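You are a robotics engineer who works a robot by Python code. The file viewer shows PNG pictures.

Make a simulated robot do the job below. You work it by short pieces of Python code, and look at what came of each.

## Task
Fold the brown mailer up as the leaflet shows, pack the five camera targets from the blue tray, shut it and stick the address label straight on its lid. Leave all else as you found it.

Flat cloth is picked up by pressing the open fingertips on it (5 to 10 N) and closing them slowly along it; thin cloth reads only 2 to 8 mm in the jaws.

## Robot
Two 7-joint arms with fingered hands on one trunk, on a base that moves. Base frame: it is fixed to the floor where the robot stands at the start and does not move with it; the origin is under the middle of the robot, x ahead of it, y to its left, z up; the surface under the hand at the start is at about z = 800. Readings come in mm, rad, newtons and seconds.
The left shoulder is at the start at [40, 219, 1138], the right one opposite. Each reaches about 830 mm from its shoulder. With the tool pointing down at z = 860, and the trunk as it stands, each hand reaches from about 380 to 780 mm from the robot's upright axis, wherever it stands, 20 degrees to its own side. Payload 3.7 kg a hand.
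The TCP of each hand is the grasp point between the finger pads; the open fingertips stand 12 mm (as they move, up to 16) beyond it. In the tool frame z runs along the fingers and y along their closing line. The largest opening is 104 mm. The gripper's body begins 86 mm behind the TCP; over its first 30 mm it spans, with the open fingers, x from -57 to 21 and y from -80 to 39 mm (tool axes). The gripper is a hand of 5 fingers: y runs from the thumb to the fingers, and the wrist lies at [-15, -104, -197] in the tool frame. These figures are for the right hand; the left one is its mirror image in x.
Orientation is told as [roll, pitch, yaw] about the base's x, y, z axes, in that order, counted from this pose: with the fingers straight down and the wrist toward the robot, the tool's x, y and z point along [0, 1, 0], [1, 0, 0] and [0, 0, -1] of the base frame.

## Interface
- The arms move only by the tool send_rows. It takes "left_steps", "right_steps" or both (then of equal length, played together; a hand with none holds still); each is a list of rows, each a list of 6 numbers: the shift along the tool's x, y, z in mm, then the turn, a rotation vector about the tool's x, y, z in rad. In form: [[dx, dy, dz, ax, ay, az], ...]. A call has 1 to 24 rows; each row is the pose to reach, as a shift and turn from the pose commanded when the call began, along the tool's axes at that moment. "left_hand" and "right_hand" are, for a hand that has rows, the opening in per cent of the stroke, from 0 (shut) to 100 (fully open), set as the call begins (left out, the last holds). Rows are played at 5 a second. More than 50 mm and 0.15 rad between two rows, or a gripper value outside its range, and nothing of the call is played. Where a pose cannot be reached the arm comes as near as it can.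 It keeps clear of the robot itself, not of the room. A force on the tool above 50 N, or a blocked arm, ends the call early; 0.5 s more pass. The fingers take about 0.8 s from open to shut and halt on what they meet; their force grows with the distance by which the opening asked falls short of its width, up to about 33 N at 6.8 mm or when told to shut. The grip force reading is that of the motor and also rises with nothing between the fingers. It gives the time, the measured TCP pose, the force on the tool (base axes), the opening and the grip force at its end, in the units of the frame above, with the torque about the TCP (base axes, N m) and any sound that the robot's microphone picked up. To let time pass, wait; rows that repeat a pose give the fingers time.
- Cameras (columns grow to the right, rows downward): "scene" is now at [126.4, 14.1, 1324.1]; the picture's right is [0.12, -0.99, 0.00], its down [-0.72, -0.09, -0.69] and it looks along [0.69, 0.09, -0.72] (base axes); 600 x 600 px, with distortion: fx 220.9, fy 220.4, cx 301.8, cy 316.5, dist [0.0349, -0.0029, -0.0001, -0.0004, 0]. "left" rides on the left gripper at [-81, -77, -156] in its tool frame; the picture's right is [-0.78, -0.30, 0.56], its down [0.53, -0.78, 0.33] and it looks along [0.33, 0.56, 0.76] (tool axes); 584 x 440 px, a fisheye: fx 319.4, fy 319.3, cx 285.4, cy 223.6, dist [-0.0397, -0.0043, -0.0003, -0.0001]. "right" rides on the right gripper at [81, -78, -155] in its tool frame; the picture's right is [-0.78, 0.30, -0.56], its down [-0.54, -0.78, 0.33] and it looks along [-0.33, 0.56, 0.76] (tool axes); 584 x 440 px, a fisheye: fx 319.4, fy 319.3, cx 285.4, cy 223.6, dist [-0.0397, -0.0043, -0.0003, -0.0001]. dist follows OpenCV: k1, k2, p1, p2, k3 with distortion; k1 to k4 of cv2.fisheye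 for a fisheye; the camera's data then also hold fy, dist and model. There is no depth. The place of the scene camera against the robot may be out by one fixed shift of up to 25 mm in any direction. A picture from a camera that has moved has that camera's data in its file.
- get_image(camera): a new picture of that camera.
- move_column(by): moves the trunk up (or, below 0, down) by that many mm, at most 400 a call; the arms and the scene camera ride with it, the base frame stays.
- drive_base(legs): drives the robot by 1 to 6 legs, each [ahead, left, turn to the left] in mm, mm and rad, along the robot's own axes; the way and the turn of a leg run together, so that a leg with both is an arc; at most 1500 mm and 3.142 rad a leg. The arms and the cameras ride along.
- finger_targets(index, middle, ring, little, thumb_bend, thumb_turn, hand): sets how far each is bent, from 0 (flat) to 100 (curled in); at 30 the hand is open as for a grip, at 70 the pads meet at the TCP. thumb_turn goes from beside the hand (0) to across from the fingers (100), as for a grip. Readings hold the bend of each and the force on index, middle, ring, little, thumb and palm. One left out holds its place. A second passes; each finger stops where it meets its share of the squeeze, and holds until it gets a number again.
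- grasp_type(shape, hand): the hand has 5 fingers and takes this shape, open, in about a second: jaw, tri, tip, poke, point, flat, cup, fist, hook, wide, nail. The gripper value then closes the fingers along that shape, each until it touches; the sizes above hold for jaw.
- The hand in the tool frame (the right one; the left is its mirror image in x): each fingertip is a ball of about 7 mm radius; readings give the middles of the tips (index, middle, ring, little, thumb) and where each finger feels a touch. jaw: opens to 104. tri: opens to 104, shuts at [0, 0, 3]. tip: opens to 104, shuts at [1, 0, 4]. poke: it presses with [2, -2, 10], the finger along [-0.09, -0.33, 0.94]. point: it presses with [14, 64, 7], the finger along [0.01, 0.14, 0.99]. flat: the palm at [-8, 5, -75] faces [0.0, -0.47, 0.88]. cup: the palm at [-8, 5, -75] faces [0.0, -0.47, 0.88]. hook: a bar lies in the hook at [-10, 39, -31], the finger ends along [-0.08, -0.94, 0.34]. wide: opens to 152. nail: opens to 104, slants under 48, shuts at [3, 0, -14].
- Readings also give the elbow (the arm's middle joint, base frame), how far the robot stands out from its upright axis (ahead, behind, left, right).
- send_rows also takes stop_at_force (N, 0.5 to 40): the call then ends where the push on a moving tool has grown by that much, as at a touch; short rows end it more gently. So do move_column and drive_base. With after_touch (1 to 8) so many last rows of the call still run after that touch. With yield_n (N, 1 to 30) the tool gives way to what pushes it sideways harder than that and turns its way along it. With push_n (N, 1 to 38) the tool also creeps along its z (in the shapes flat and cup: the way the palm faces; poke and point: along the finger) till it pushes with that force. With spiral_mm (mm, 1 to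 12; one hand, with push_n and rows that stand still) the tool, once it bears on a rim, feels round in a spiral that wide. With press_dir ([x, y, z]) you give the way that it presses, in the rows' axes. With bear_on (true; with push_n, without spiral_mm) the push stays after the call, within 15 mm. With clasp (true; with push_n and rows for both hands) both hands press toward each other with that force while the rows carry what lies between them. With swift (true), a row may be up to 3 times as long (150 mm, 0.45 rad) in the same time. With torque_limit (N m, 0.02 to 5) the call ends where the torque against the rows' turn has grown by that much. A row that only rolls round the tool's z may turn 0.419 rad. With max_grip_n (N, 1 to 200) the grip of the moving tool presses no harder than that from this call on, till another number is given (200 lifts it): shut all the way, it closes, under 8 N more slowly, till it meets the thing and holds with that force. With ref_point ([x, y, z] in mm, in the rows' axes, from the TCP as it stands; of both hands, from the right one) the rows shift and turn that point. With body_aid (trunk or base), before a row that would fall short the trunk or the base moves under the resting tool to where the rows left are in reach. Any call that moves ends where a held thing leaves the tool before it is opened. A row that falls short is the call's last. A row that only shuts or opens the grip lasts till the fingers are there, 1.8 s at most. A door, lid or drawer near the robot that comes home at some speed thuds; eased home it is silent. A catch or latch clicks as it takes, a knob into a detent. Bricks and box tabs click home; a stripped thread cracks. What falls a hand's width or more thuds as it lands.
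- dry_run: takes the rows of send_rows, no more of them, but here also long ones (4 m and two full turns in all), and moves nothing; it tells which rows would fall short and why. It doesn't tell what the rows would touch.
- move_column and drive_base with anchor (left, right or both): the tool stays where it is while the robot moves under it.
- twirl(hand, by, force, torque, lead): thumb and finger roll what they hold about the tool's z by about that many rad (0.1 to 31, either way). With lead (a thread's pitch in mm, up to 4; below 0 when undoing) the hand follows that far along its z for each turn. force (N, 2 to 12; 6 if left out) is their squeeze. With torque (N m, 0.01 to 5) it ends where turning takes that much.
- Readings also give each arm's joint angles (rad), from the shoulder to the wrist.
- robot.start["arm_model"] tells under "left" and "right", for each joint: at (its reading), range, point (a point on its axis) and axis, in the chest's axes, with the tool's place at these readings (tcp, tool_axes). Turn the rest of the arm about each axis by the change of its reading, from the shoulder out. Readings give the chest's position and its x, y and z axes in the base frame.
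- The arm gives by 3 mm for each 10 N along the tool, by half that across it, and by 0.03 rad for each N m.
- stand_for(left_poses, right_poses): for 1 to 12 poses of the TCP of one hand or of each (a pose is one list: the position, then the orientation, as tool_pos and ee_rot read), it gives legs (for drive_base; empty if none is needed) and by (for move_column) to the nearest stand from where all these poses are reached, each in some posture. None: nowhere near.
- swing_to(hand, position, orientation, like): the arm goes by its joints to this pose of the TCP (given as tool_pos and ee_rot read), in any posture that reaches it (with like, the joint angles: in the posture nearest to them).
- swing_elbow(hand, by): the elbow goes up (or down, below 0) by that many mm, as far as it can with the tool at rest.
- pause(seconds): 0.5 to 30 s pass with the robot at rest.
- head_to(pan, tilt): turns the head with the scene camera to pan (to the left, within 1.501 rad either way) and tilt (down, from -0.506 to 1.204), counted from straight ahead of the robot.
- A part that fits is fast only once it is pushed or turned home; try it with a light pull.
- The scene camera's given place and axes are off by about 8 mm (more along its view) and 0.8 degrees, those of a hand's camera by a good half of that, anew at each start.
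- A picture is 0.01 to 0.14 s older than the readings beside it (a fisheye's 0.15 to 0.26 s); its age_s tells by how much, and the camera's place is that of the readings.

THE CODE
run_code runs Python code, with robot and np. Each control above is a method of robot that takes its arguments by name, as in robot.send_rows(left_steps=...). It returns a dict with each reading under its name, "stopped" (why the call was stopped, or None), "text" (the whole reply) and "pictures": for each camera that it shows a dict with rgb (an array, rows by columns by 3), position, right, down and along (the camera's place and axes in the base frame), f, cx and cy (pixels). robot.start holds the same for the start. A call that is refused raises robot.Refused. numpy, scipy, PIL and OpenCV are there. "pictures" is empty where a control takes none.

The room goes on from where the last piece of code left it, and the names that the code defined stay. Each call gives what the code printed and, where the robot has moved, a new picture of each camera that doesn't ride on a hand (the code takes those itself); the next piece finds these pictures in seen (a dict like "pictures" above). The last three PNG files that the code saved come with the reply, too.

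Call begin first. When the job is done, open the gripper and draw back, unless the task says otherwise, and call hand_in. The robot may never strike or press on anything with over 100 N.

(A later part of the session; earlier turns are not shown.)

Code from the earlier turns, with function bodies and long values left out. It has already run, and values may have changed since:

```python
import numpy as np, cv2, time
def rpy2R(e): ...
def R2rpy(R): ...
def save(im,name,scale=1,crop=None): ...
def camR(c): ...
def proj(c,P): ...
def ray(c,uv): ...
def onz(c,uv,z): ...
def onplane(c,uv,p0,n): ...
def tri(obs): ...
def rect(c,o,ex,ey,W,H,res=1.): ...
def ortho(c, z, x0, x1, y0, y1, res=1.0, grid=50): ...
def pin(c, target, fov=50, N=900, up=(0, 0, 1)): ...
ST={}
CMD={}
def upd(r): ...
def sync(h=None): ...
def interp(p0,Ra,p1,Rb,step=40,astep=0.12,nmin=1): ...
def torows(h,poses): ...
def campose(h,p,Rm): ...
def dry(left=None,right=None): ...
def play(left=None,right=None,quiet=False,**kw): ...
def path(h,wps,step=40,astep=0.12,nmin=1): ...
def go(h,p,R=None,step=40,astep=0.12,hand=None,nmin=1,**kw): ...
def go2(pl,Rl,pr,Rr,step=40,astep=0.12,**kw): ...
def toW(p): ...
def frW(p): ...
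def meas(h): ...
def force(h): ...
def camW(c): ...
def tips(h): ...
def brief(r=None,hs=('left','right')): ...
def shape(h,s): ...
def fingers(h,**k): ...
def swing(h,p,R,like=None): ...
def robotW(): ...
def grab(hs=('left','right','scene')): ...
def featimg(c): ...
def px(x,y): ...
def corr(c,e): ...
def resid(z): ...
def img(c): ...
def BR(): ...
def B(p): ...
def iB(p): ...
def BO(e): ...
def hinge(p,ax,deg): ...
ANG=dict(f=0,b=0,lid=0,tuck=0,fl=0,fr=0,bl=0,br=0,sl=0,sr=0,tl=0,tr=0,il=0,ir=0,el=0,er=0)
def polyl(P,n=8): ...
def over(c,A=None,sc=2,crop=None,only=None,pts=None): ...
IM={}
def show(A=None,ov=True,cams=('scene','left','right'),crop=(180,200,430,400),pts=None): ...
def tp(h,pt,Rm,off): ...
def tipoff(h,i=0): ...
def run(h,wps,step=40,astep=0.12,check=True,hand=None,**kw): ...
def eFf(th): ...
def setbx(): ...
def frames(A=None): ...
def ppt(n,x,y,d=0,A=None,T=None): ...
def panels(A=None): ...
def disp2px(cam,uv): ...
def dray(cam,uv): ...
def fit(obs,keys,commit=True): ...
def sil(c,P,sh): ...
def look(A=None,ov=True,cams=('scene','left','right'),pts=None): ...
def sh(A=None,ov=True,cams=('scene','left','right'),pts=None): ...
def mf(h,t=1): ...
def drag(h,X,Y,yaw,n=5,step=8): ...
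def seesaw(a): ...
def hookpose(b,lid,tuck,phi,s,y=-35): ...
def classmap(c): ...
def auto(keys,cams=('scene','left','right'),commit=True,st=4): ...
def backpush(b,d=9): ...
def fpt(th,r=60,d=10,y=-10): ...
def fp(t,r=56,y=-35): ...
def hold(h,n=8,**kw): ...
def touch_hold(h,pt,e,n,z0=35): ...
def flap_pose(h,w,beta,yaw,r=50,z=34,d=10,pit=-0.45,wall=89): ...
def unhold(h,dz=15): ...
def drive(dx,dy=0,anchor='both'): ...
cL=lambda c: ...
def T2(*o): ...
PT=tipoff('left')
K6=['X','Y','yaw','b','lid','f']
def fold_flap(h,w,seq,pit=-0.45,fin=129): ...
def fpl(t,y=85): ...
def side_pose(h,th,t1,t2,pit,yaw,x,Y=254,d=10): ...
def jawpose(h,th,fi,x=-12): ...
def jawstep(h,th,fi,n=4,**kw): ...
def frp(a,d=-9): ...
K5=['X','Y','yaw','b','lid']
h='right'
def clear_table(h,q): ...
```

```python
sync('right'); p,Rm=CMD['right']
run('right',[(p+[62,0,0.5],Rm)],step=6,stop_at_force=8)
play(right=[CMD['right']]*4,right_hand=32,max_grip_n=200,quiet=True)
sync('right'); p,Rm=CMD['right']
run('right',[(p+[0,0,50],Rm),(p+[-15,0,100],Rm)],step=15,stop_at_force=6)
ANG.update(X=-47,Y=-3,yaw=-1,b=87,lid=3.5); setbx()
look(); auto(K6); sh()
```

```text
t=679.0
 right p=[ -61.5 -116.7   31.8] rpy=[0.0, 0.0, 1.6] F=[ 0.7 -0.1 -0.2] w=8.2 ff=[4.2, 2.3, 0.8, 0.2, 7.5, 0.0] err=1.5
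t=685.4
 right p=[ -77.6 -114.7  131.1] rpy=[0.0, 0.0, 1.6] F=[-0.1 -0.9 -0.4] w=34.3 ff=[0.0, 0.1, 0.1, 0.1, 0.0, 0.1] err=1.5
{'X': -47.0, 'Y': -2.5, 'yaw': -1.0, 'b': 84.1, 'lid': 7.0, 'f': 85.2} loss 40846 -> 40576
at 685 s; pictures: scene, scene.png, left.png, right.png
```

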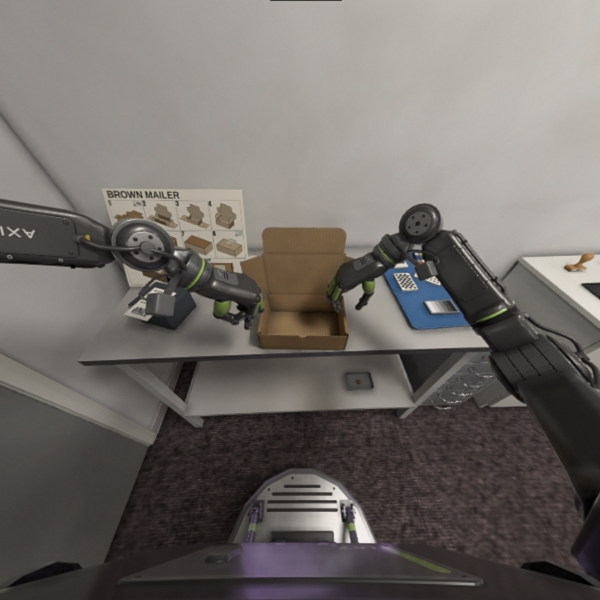

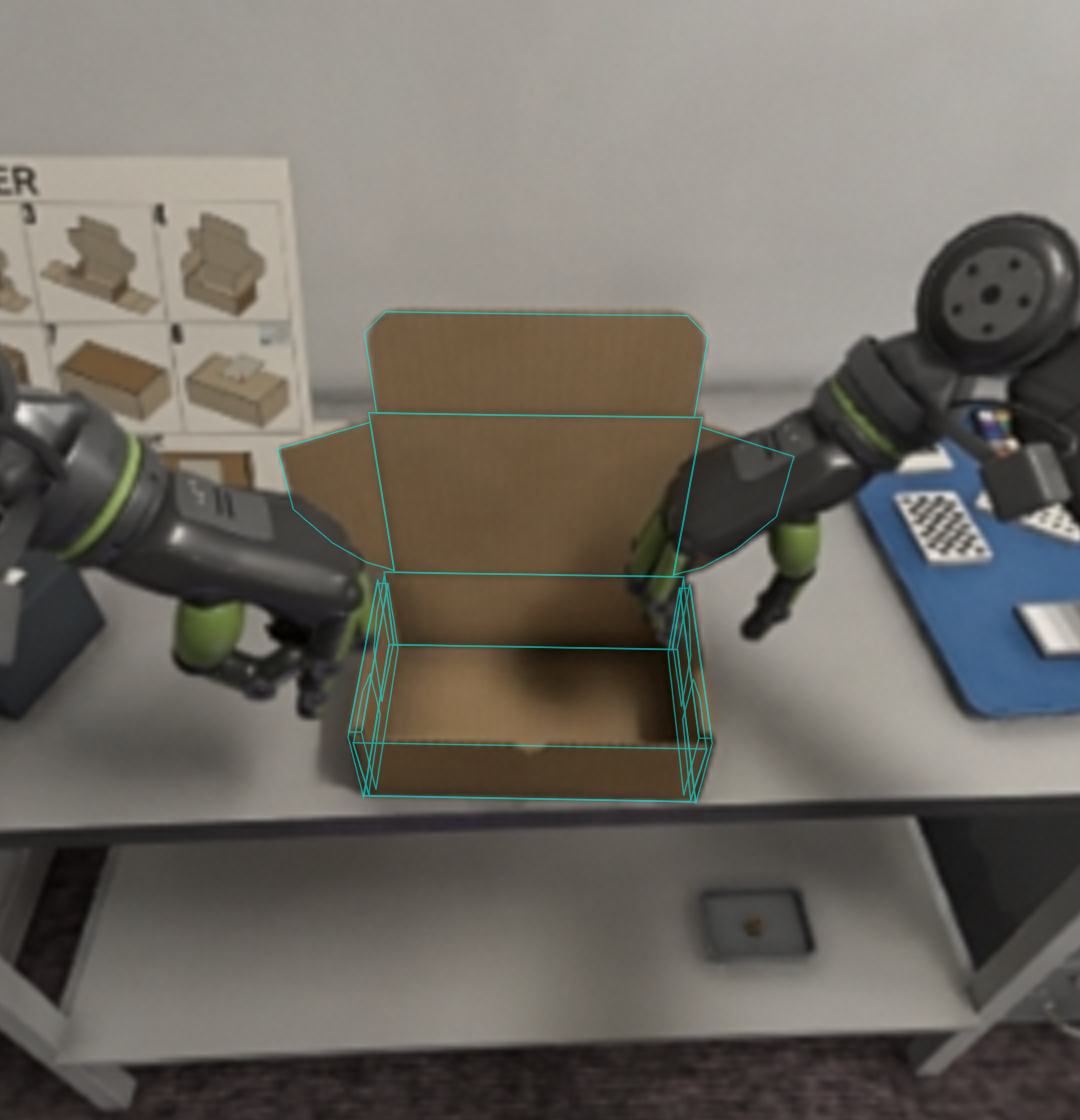

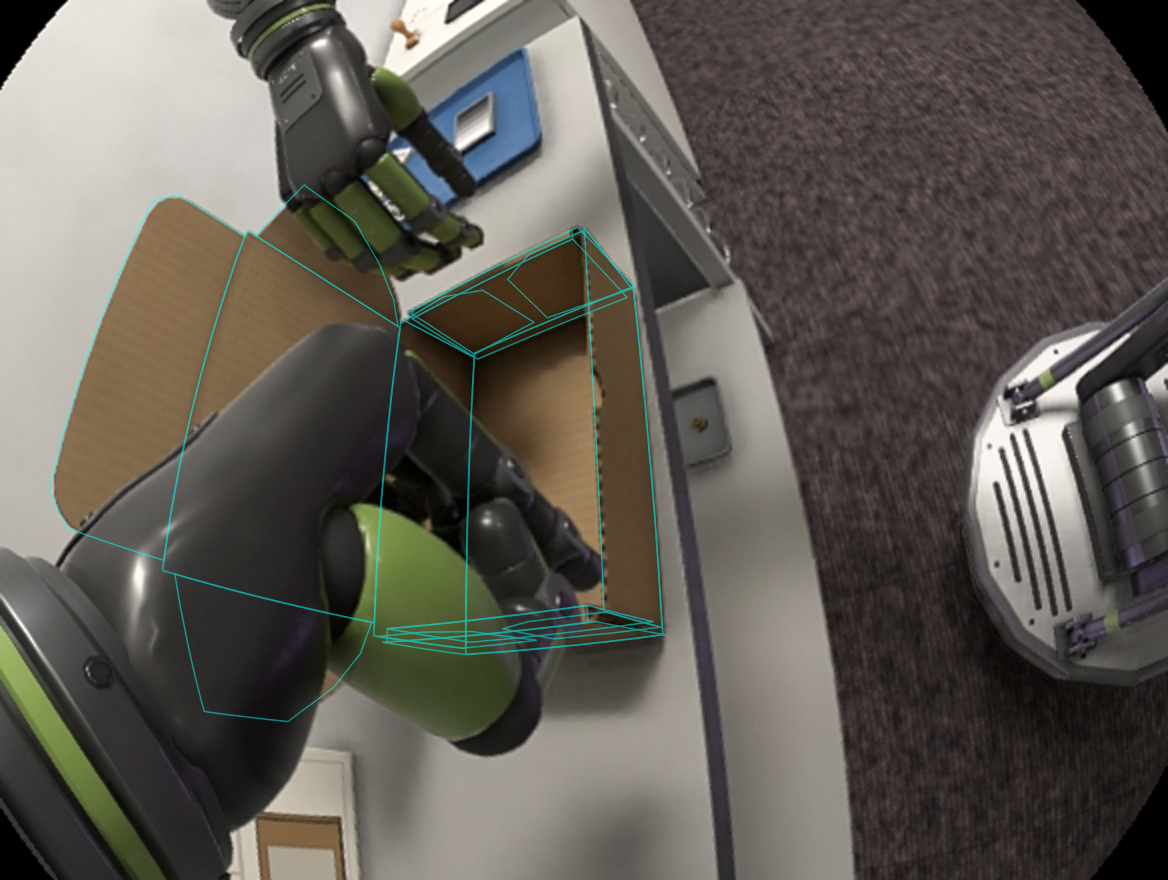

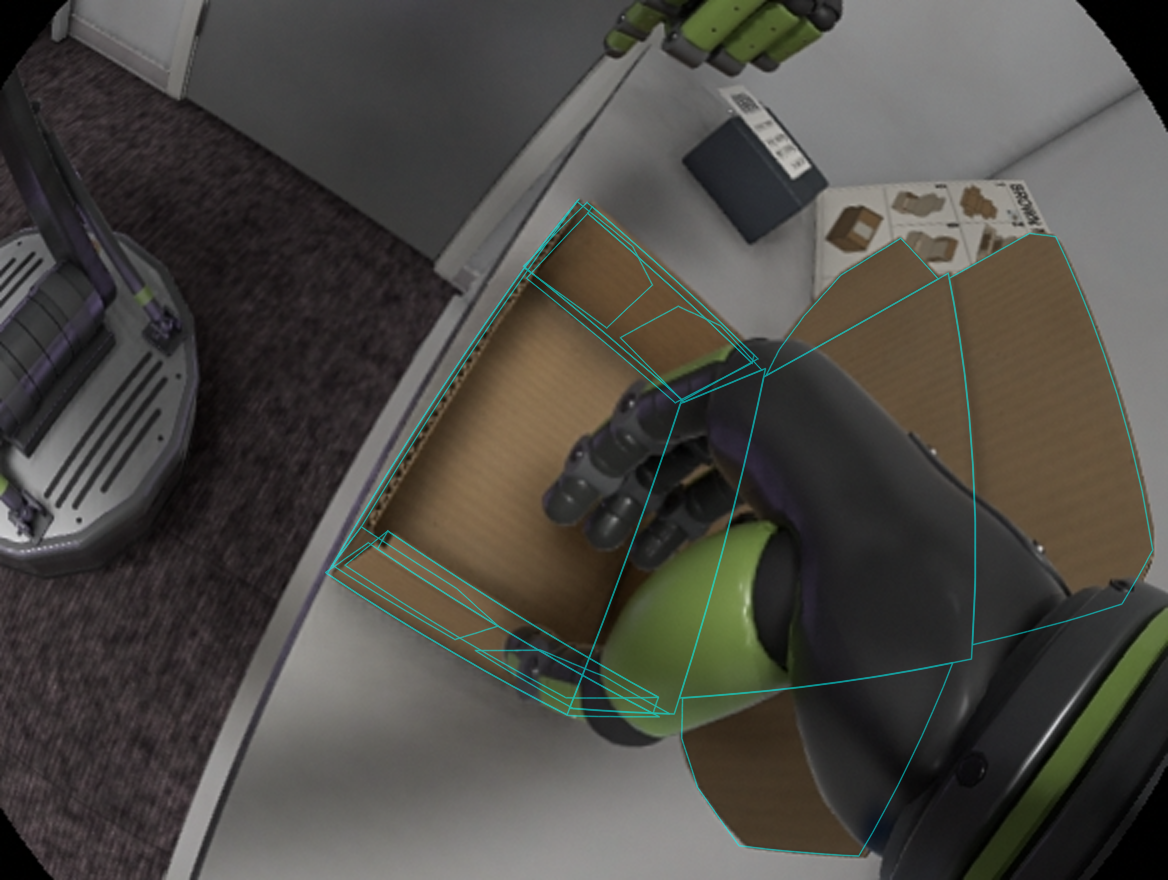

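```python
ANG.update(f=88.5,b=86,lid=4.5)
print('base front',tri([(IM['scene'],(300,468)),dray('left',(966,470)),dray('right',(198,380))]))
print('shelf', onz(IM['scene'],(300,412),-500),onz(IM['scene'],(300,412),-600), robotW())
h='right'
run(h,[(B([-60,-200,170]),BO([0,0,1.1])),(np.array([20,-440,150.]),rpy2R([0,0,0.2]))],step=35,hand=100)
T1=img('right'); save(T1,'r.png',2)
save(ortho(T1,10,-80,380,-600,-240,0.45),'o1.png')
```

```text
base front (array([-323.8,    6.5, -267.3]), [39.890867559261935, 18.63014824457833, 39.87383699779681])
shelf [-133.     5.4 -500. ] [-102.    6. -600.] [-578.4    0.6    0. ]
t=688.9
 right p=[  20.  -441.   149.9] rpy=[-0.0, -0.01, 0.2] F=[-0.1 -0.8  0. ] w=103.2 ff=[0.0, 0.0, 0.0, 0.0, 0.0, 0.1] err=1.0
at 689 s; pictures: scene, r.png, o1.png
```

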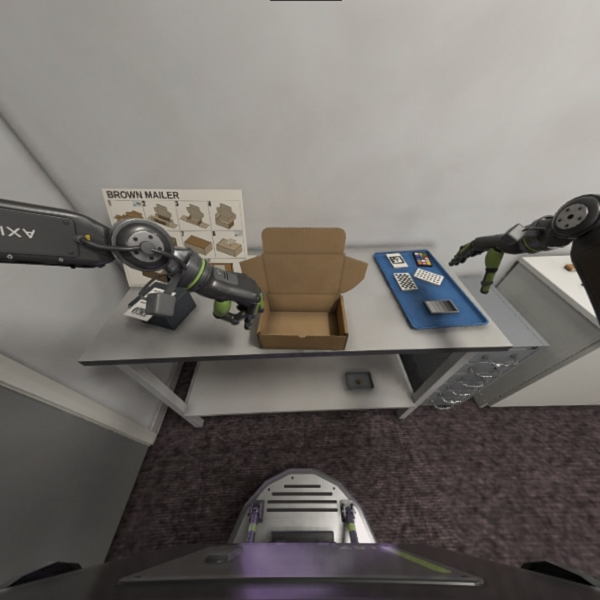

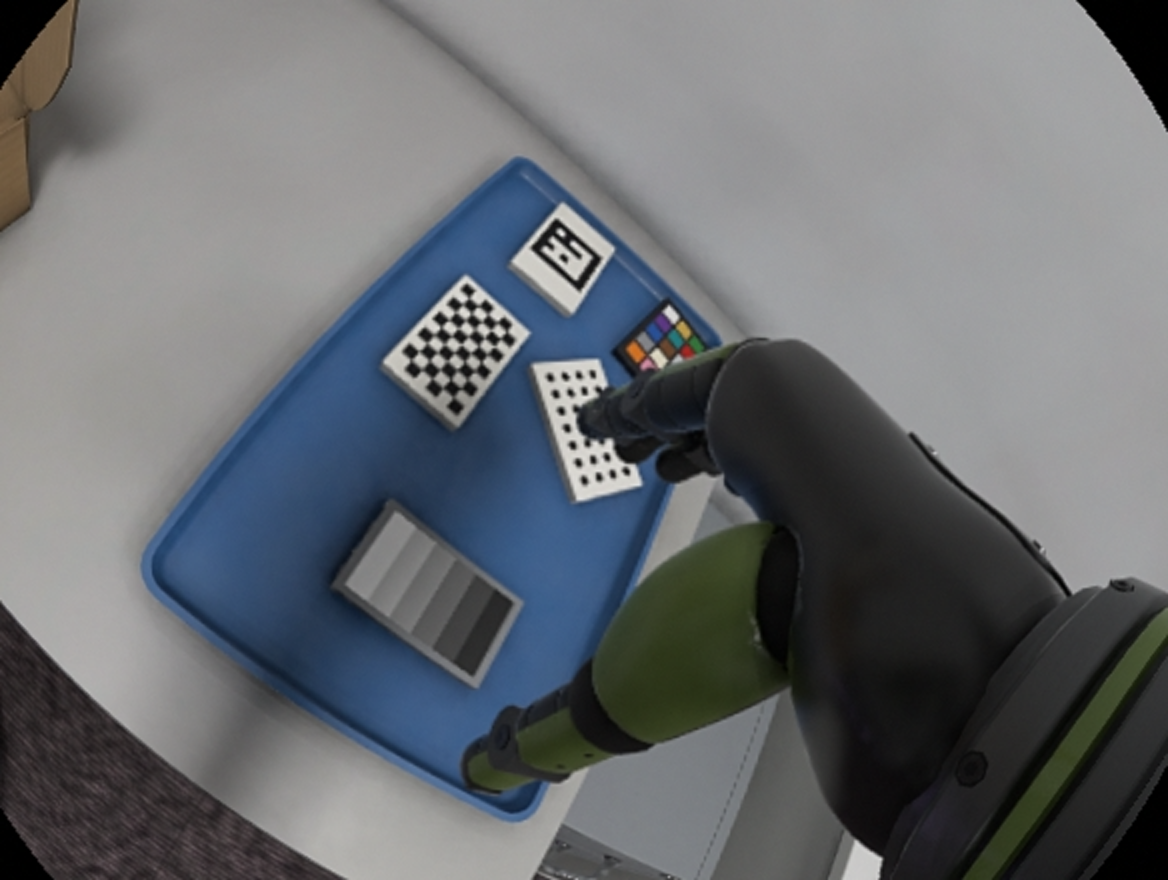

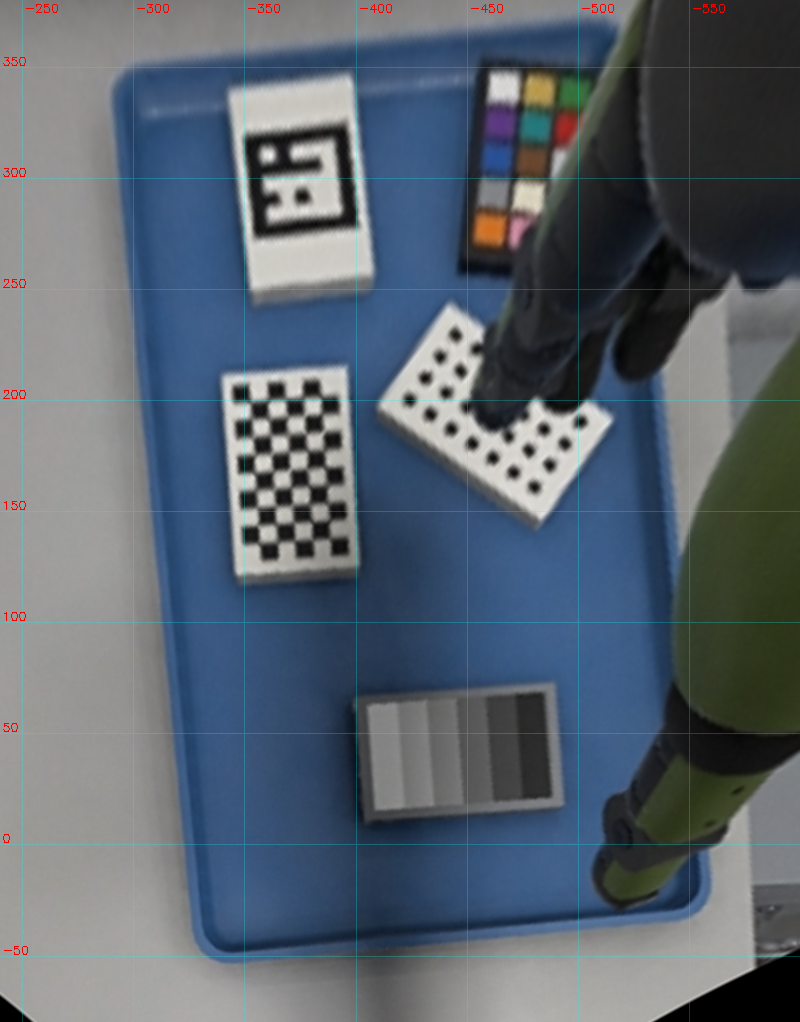

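```python
run('right',[(B([-50,-150,170]),BO([0,0,1.3]))],step=35,quiet=True)
run('left',[(B([-60,260,200]),BO([0,-0.3,-1.2]))],step=35,quiet=True)
drive(100)
def ear_pose(h,e,yaw,r=53,s=212,d=10,pit=-0.45,A=None):
    sg=1 if h=='left' else -1; n='e'+h[0]
    a={n:e}; a.update(A or {})
    return tp(h,ppt(n,s,sg*(105+r),-d,a),BO([0,pit,-sg*np.radians(yaw)]),PT)
seqE=[(0,78),(15,78),(30,78),(45,78),(60,76),(75,74),(90,70),(105,66),(120,62),(131,60)]
q=ear_pose('left',0,78,r=100,d=18)
print(dry(left=[q,ear_pose('left',0,78,d=18)]+[ear_pose('left',*s) for s in seqE]))
print(q[0],campose('left',*q)[0], q[0]+q[1]@[15,-104,-197], q[0]+q[1]@[58,35,-45])
print(dry(right=[(B([-10,-25,110]),BO([0,0,1.5])),(B([-10,-25,14]),BO([0,0,1.5]))]))
```

```text
None [-476.5   -3.1    0. ]
every row is in reach
left fingertips at the last pose, as now bent (base frame): [[622.0, 23.0, 912.0], [630.0, 48.0, 955.0], [645.0, 57.0, 961.0], [656.0, 64.0, 966.0], [616.0, 43.0, 949.0]]
[ 53.6 259.4 115.3] [-52.1 378.8 221.6] [ 34.1 438.3 247.5] [112.8 258.7 171.1]
every row is in reach
right fingertips at the last pose, as now bent (base frame): [[565.0, -66.0, 811.0], [581.0, -72.0, 810.0], [597.0, -78.0, 814.0], [609.0, -86.0, 833.0], [522.0, -175.0, 812.0]]
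at 696 s; pictures: scene
```

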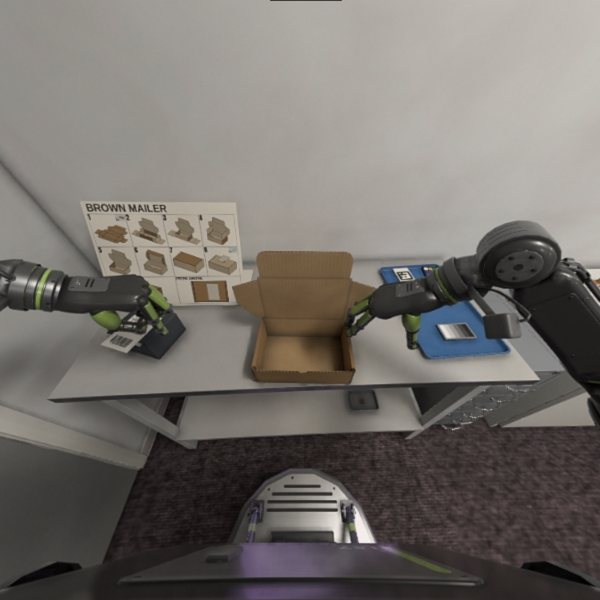

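```python
CROP=(170,170,440,440)
def jaw_hold(h,x=-10,y=25,n=14,yaw=1.5,op=85):
    s=1 if h=='left' else -1
    Rh=BO([0,0,-s*yaw])
    run(h,[(B([x-15,s*y,120]),Rh)],step=30,hand=op,quiet=True)
    run(h,[(B([x,s*y,70]),Rh),(B([x,s*y,26]),Rh)],step=15,stop_at_force=5,quiet=True)
    if ST['stopped']: return
    go(h,B([x,s*y,7]),Rh,step=4,stop_at_force=3,quiet=True); hold(h,n)
jaw_hold('right')
shape('left','point'); sync('left')
run('left',[ear_pose('left',0,78,r=100,d=18)],step=25,quiet=True)
run('left',[ear_pose('left',0,78,d=18)],step=12,stop_at_force=4)
look(); auto(K5); sh(); brief()
```

```text
STOPPED: stopped in row 5 (right hand): the force on the tool changed by as much as was asked; the commanded pose now lies on the row's line, as far along as the tool got
t=705.6
 right p=[-58.1 -28.6  13.8] rpy=[-0.0, -0.01, 1.48] F=[ 0.2 -1.1 13.8] w=89.0 ff=[0.1, 10.0, 0.1, 0.0, 4.3, 0.0] err=0.0
t=711.7
 left p=[ 55.9 212.  114.9] rpy=[-0.0, -0.45, -1.38] F=[ 0.8 -0.6 -0.1] w=0.0 ff=[0.1, 0.0, 0.1, 0.0, 0.0, 0.0] err=3.2
{'X': -47.5, 'Y': -2.5, 'yaw': -0.6, 'b': 85.6, 'lid': 4.2} loss 28404 -> 28122
t=711.7
 left p=[ 55.9 212.  114.9] rpy=[-0.0, -0.45, -1.38] F=[ 0.8 -0.6 -0.1] w=0.0 ff=[0.1, 0.0, 0.1, 0.0, 0.0, 0.0] err=3.2
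 right p=[-55.9 -27.2  13.3] rpy=[-0.01, -0.01, 1.48] F=[ 0.1 -0.3 12.9] w=86.6 ff=[0.1, 6.7, 0.0, 0.1, 6.1, 0.0] err=2.7
at 712 s; pictures: scene, scene.png, left.png, right.png
```

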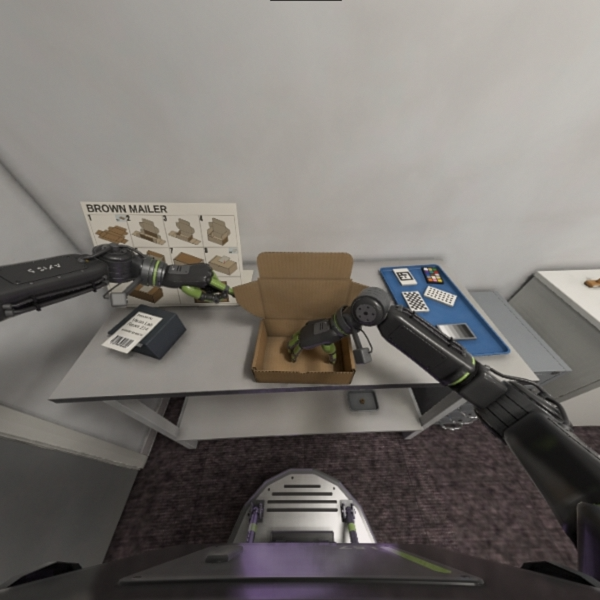

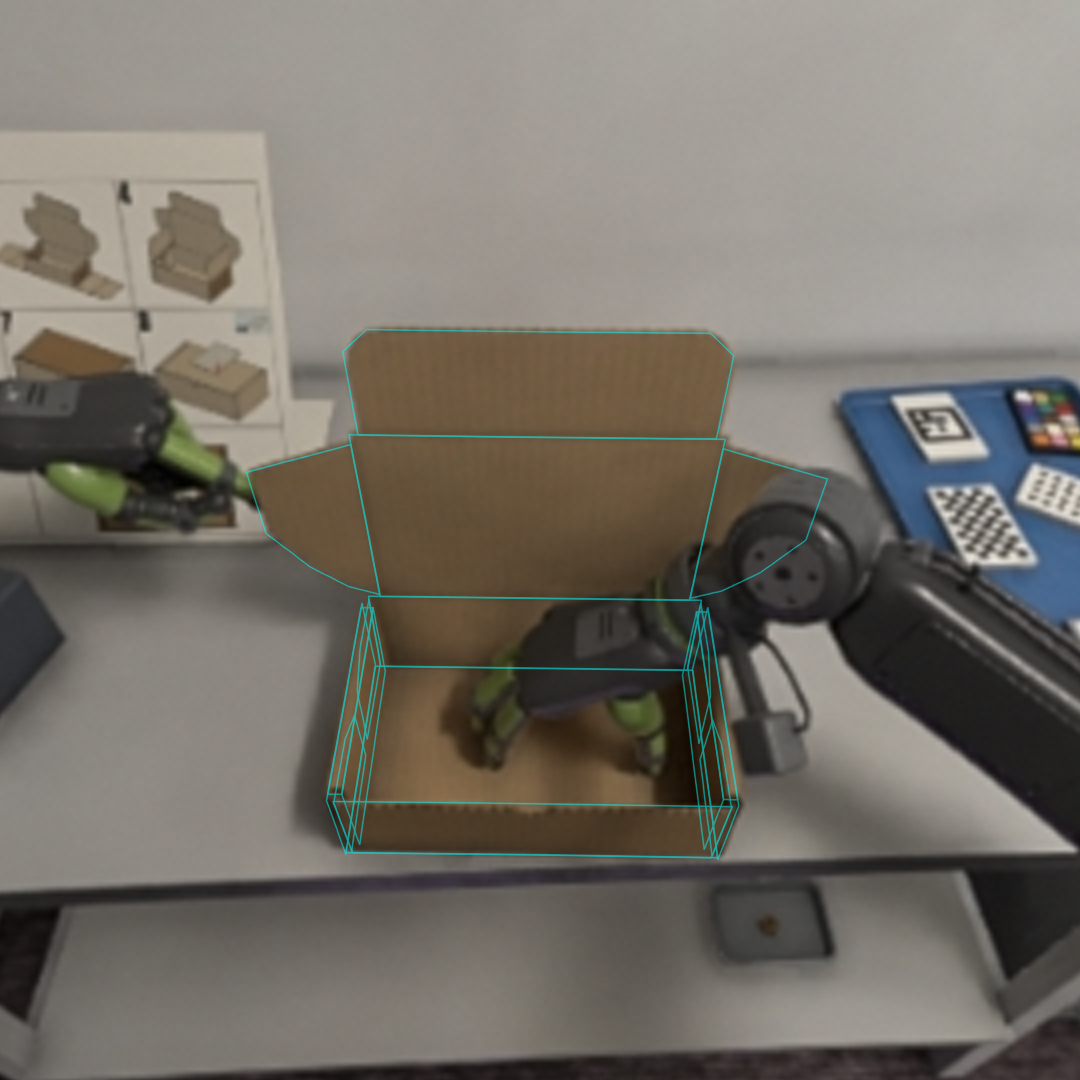

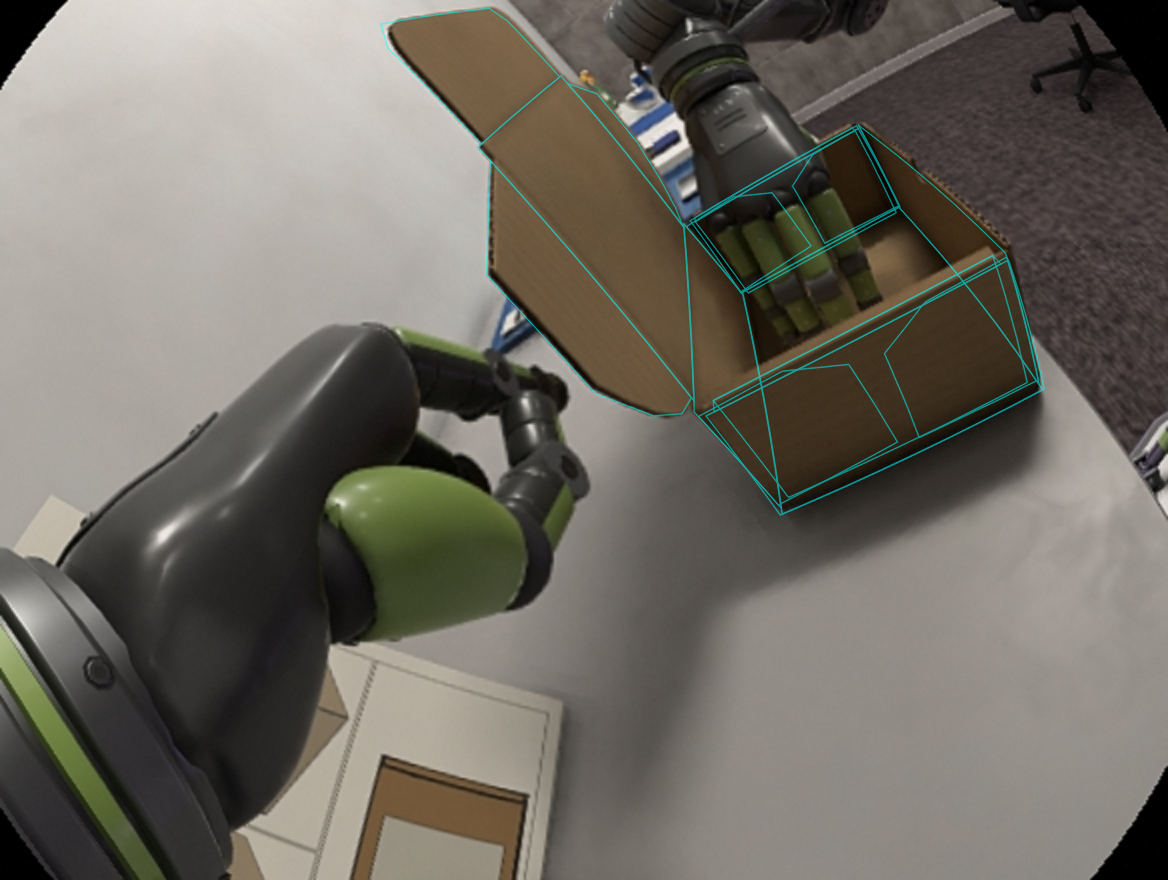

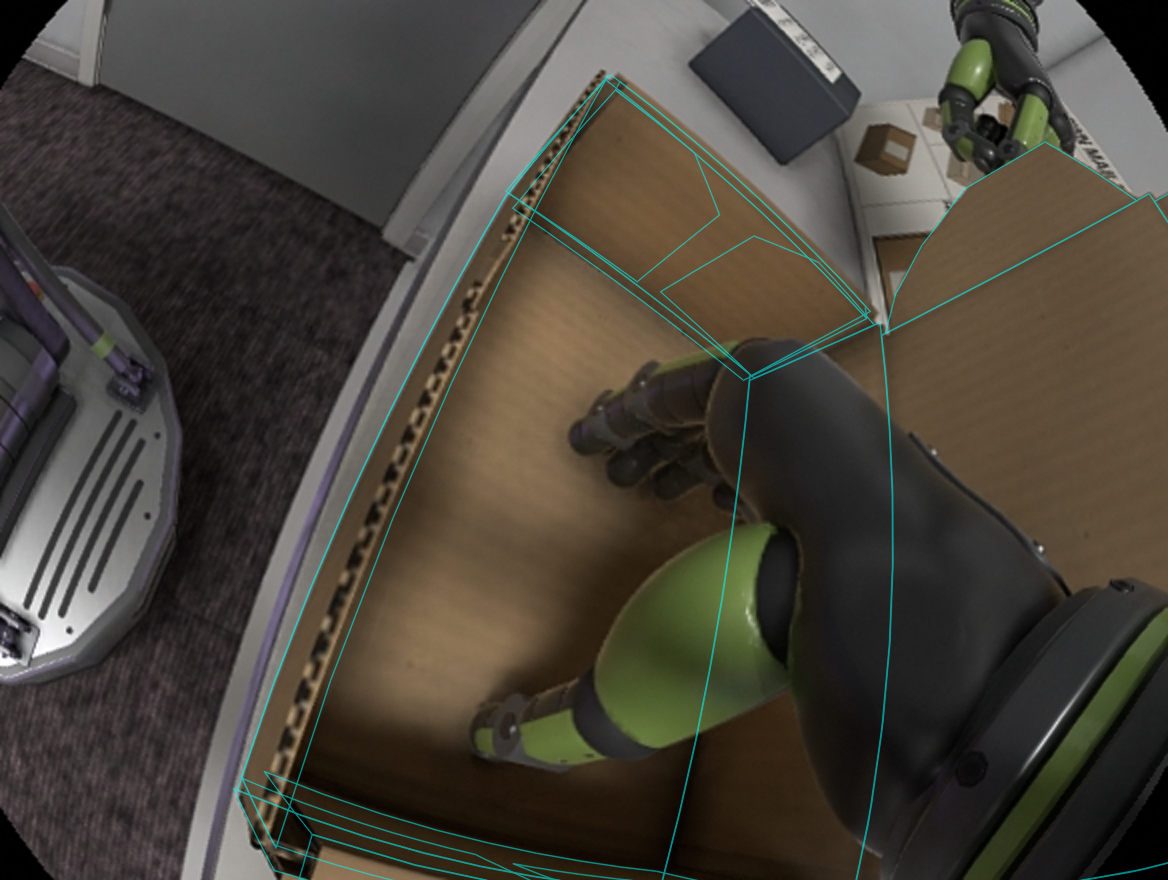

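```python
h='left'
run(h,[ear_pose(h,*s) for s in seqE[:6]],step=7,stop_at_force=8); print(mf(h))
ANG.update(el=70)
look(); auto(K5+['el']); sh(); brief()
```

```text
t=715.6
 left p=[-16.6 186.8 112.3] rpy=[-0.01, -0.45, -1.3] F=[ 1.9  4.9 -0.1] w=95.9 ff=[4.2, 0.0, 0.0, 0.1, 0.0, 0.0] err=4.6
[ 2.   4.1 -1.2]
{'X': -49.0, 'Y': -4.0, 'yaw': 0.2, 'b': 91.2, 'lid': 12.6, 'el': 49.5} loss 50953 -> 29030
t=716.7
 left p=[-16.9 186.5 111.9] rpy=[-0.01, -0.45, -1.3] F=[ 2.3  4.5 -0.1] w=0.0 ff=[4.5, 0.0, 0.0, 0.1, 0.0, 0.1] err=4.6
 right p=[-56.4 -28.2  14.3] rpy=[-0.0, -0.01, 1.48] F=[-0.9 -2.  13.1] w=86.6 ff=[0.4, 8.6, 0.0, 0.0, 4.3, 0.1] err=1.9
at 717 s; pictures: scene, scene.png, left.png, right.png
```

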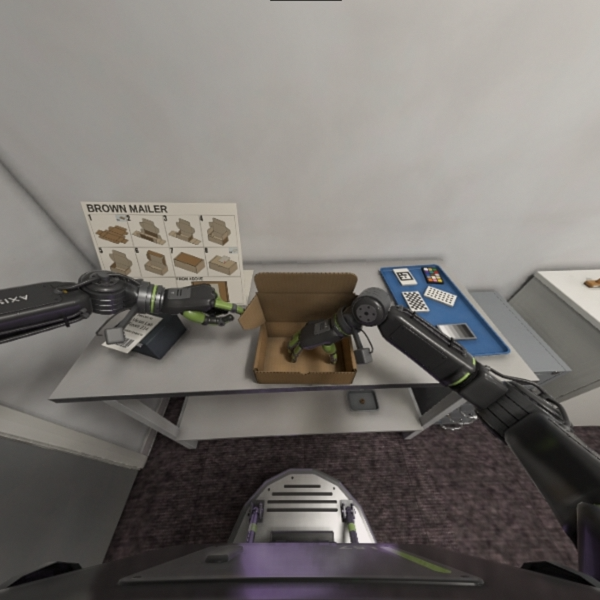

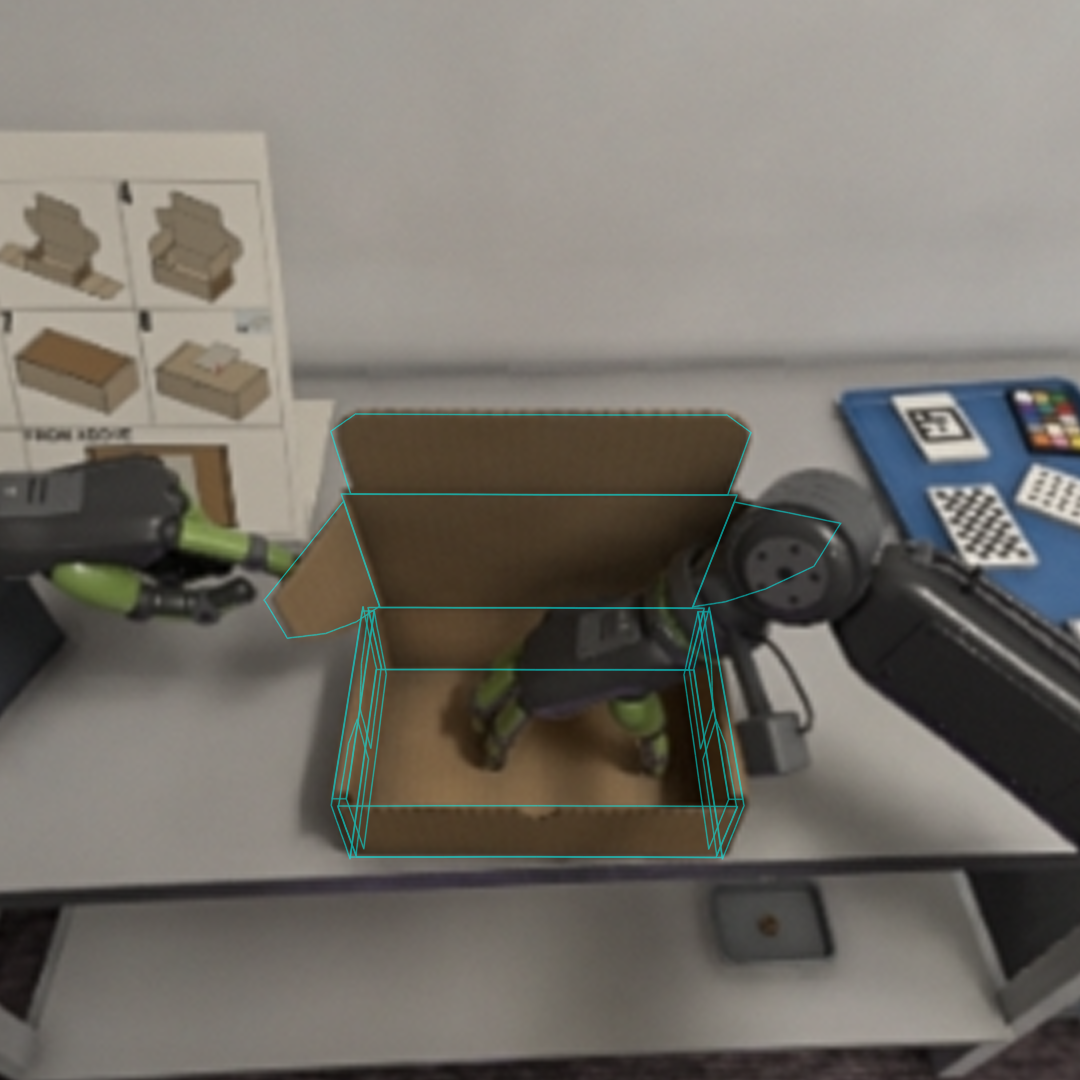

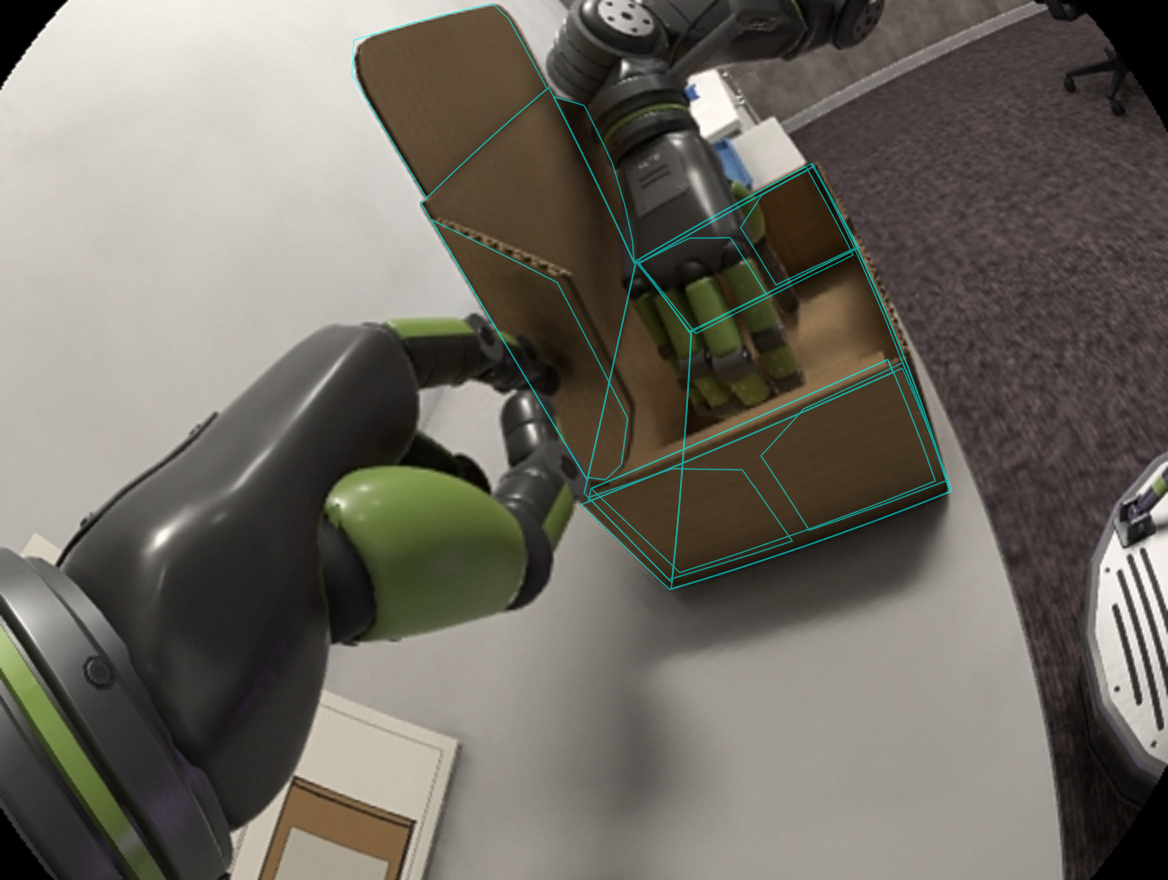

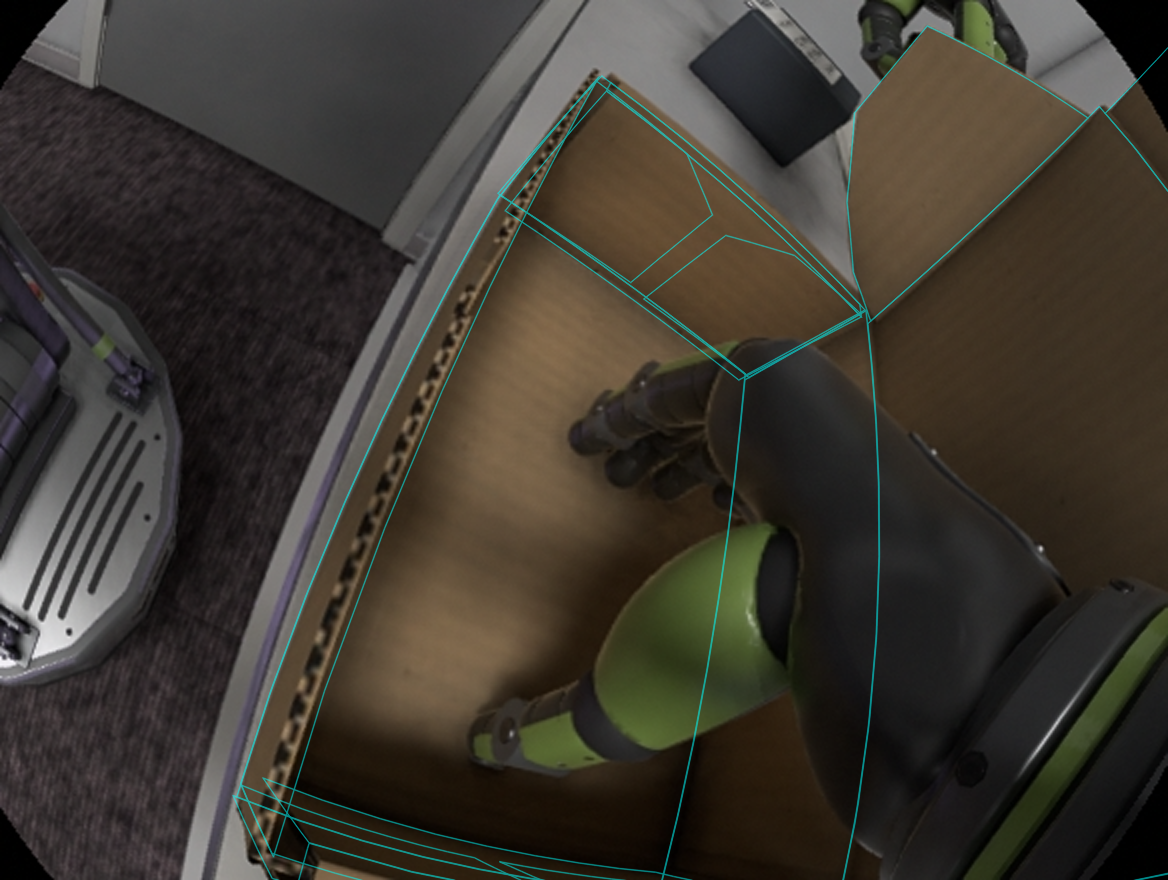

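```python
run(h,[ear_pose(h,68,74,r=42,A=dict(b=90,lid=11)),ear_pose(h,82,72,r=45,A=dict(b=89,lid=9)),ear_pose(h,95,70,r=48,A=dict(b=88,lid=7)),ear_pose(h,108,66,r=50,A=dict(b=87,lid=6))],step=6,stop_at_force=8); print(mf(h))
ANG.update(el=100,b=88,lid=7)
look(); auto(K5+['el']); sh(); brief()
```

```text
t=719.1
 left p=[-37.6 152.6 111.4] rpy=[-0.01, -0.45, -1.14] F=[-0.2  2.6 -0.8] w=96.1 ff=[2.5, 0.0, 0.0, 0.1, 0.0, 0.0] err=1.4
[-0.2  2.4  0.4]
{'X': -49.0, 'Y': -5.0, 'yaw': 0.1, 'b': 90.9, 'lid': 8.4, 'el': 109.0} loss 34678 -> 28673
t=720.2
 left p=[-38.  153.6 112. ] rpy=[-0.01, -0.46, -1.14] F=[-0.2  3.7  0.4] w=0.0 ff=[2.3, 0.0, 0.1, 0.1, 0.0, 0.0] err=1.2
 right p=[-56.5 -28.4  14.3] rpy=[-0.0, -0.01, 1.48] F=[-0.3 -1.6 13.7] w=86.7 ff=[0.5, 8.2, 0.0, 0.0, 4.6, 0.0] err=1.7
at 720 s; pictures: scene, scene.png, left.png, right.png
```

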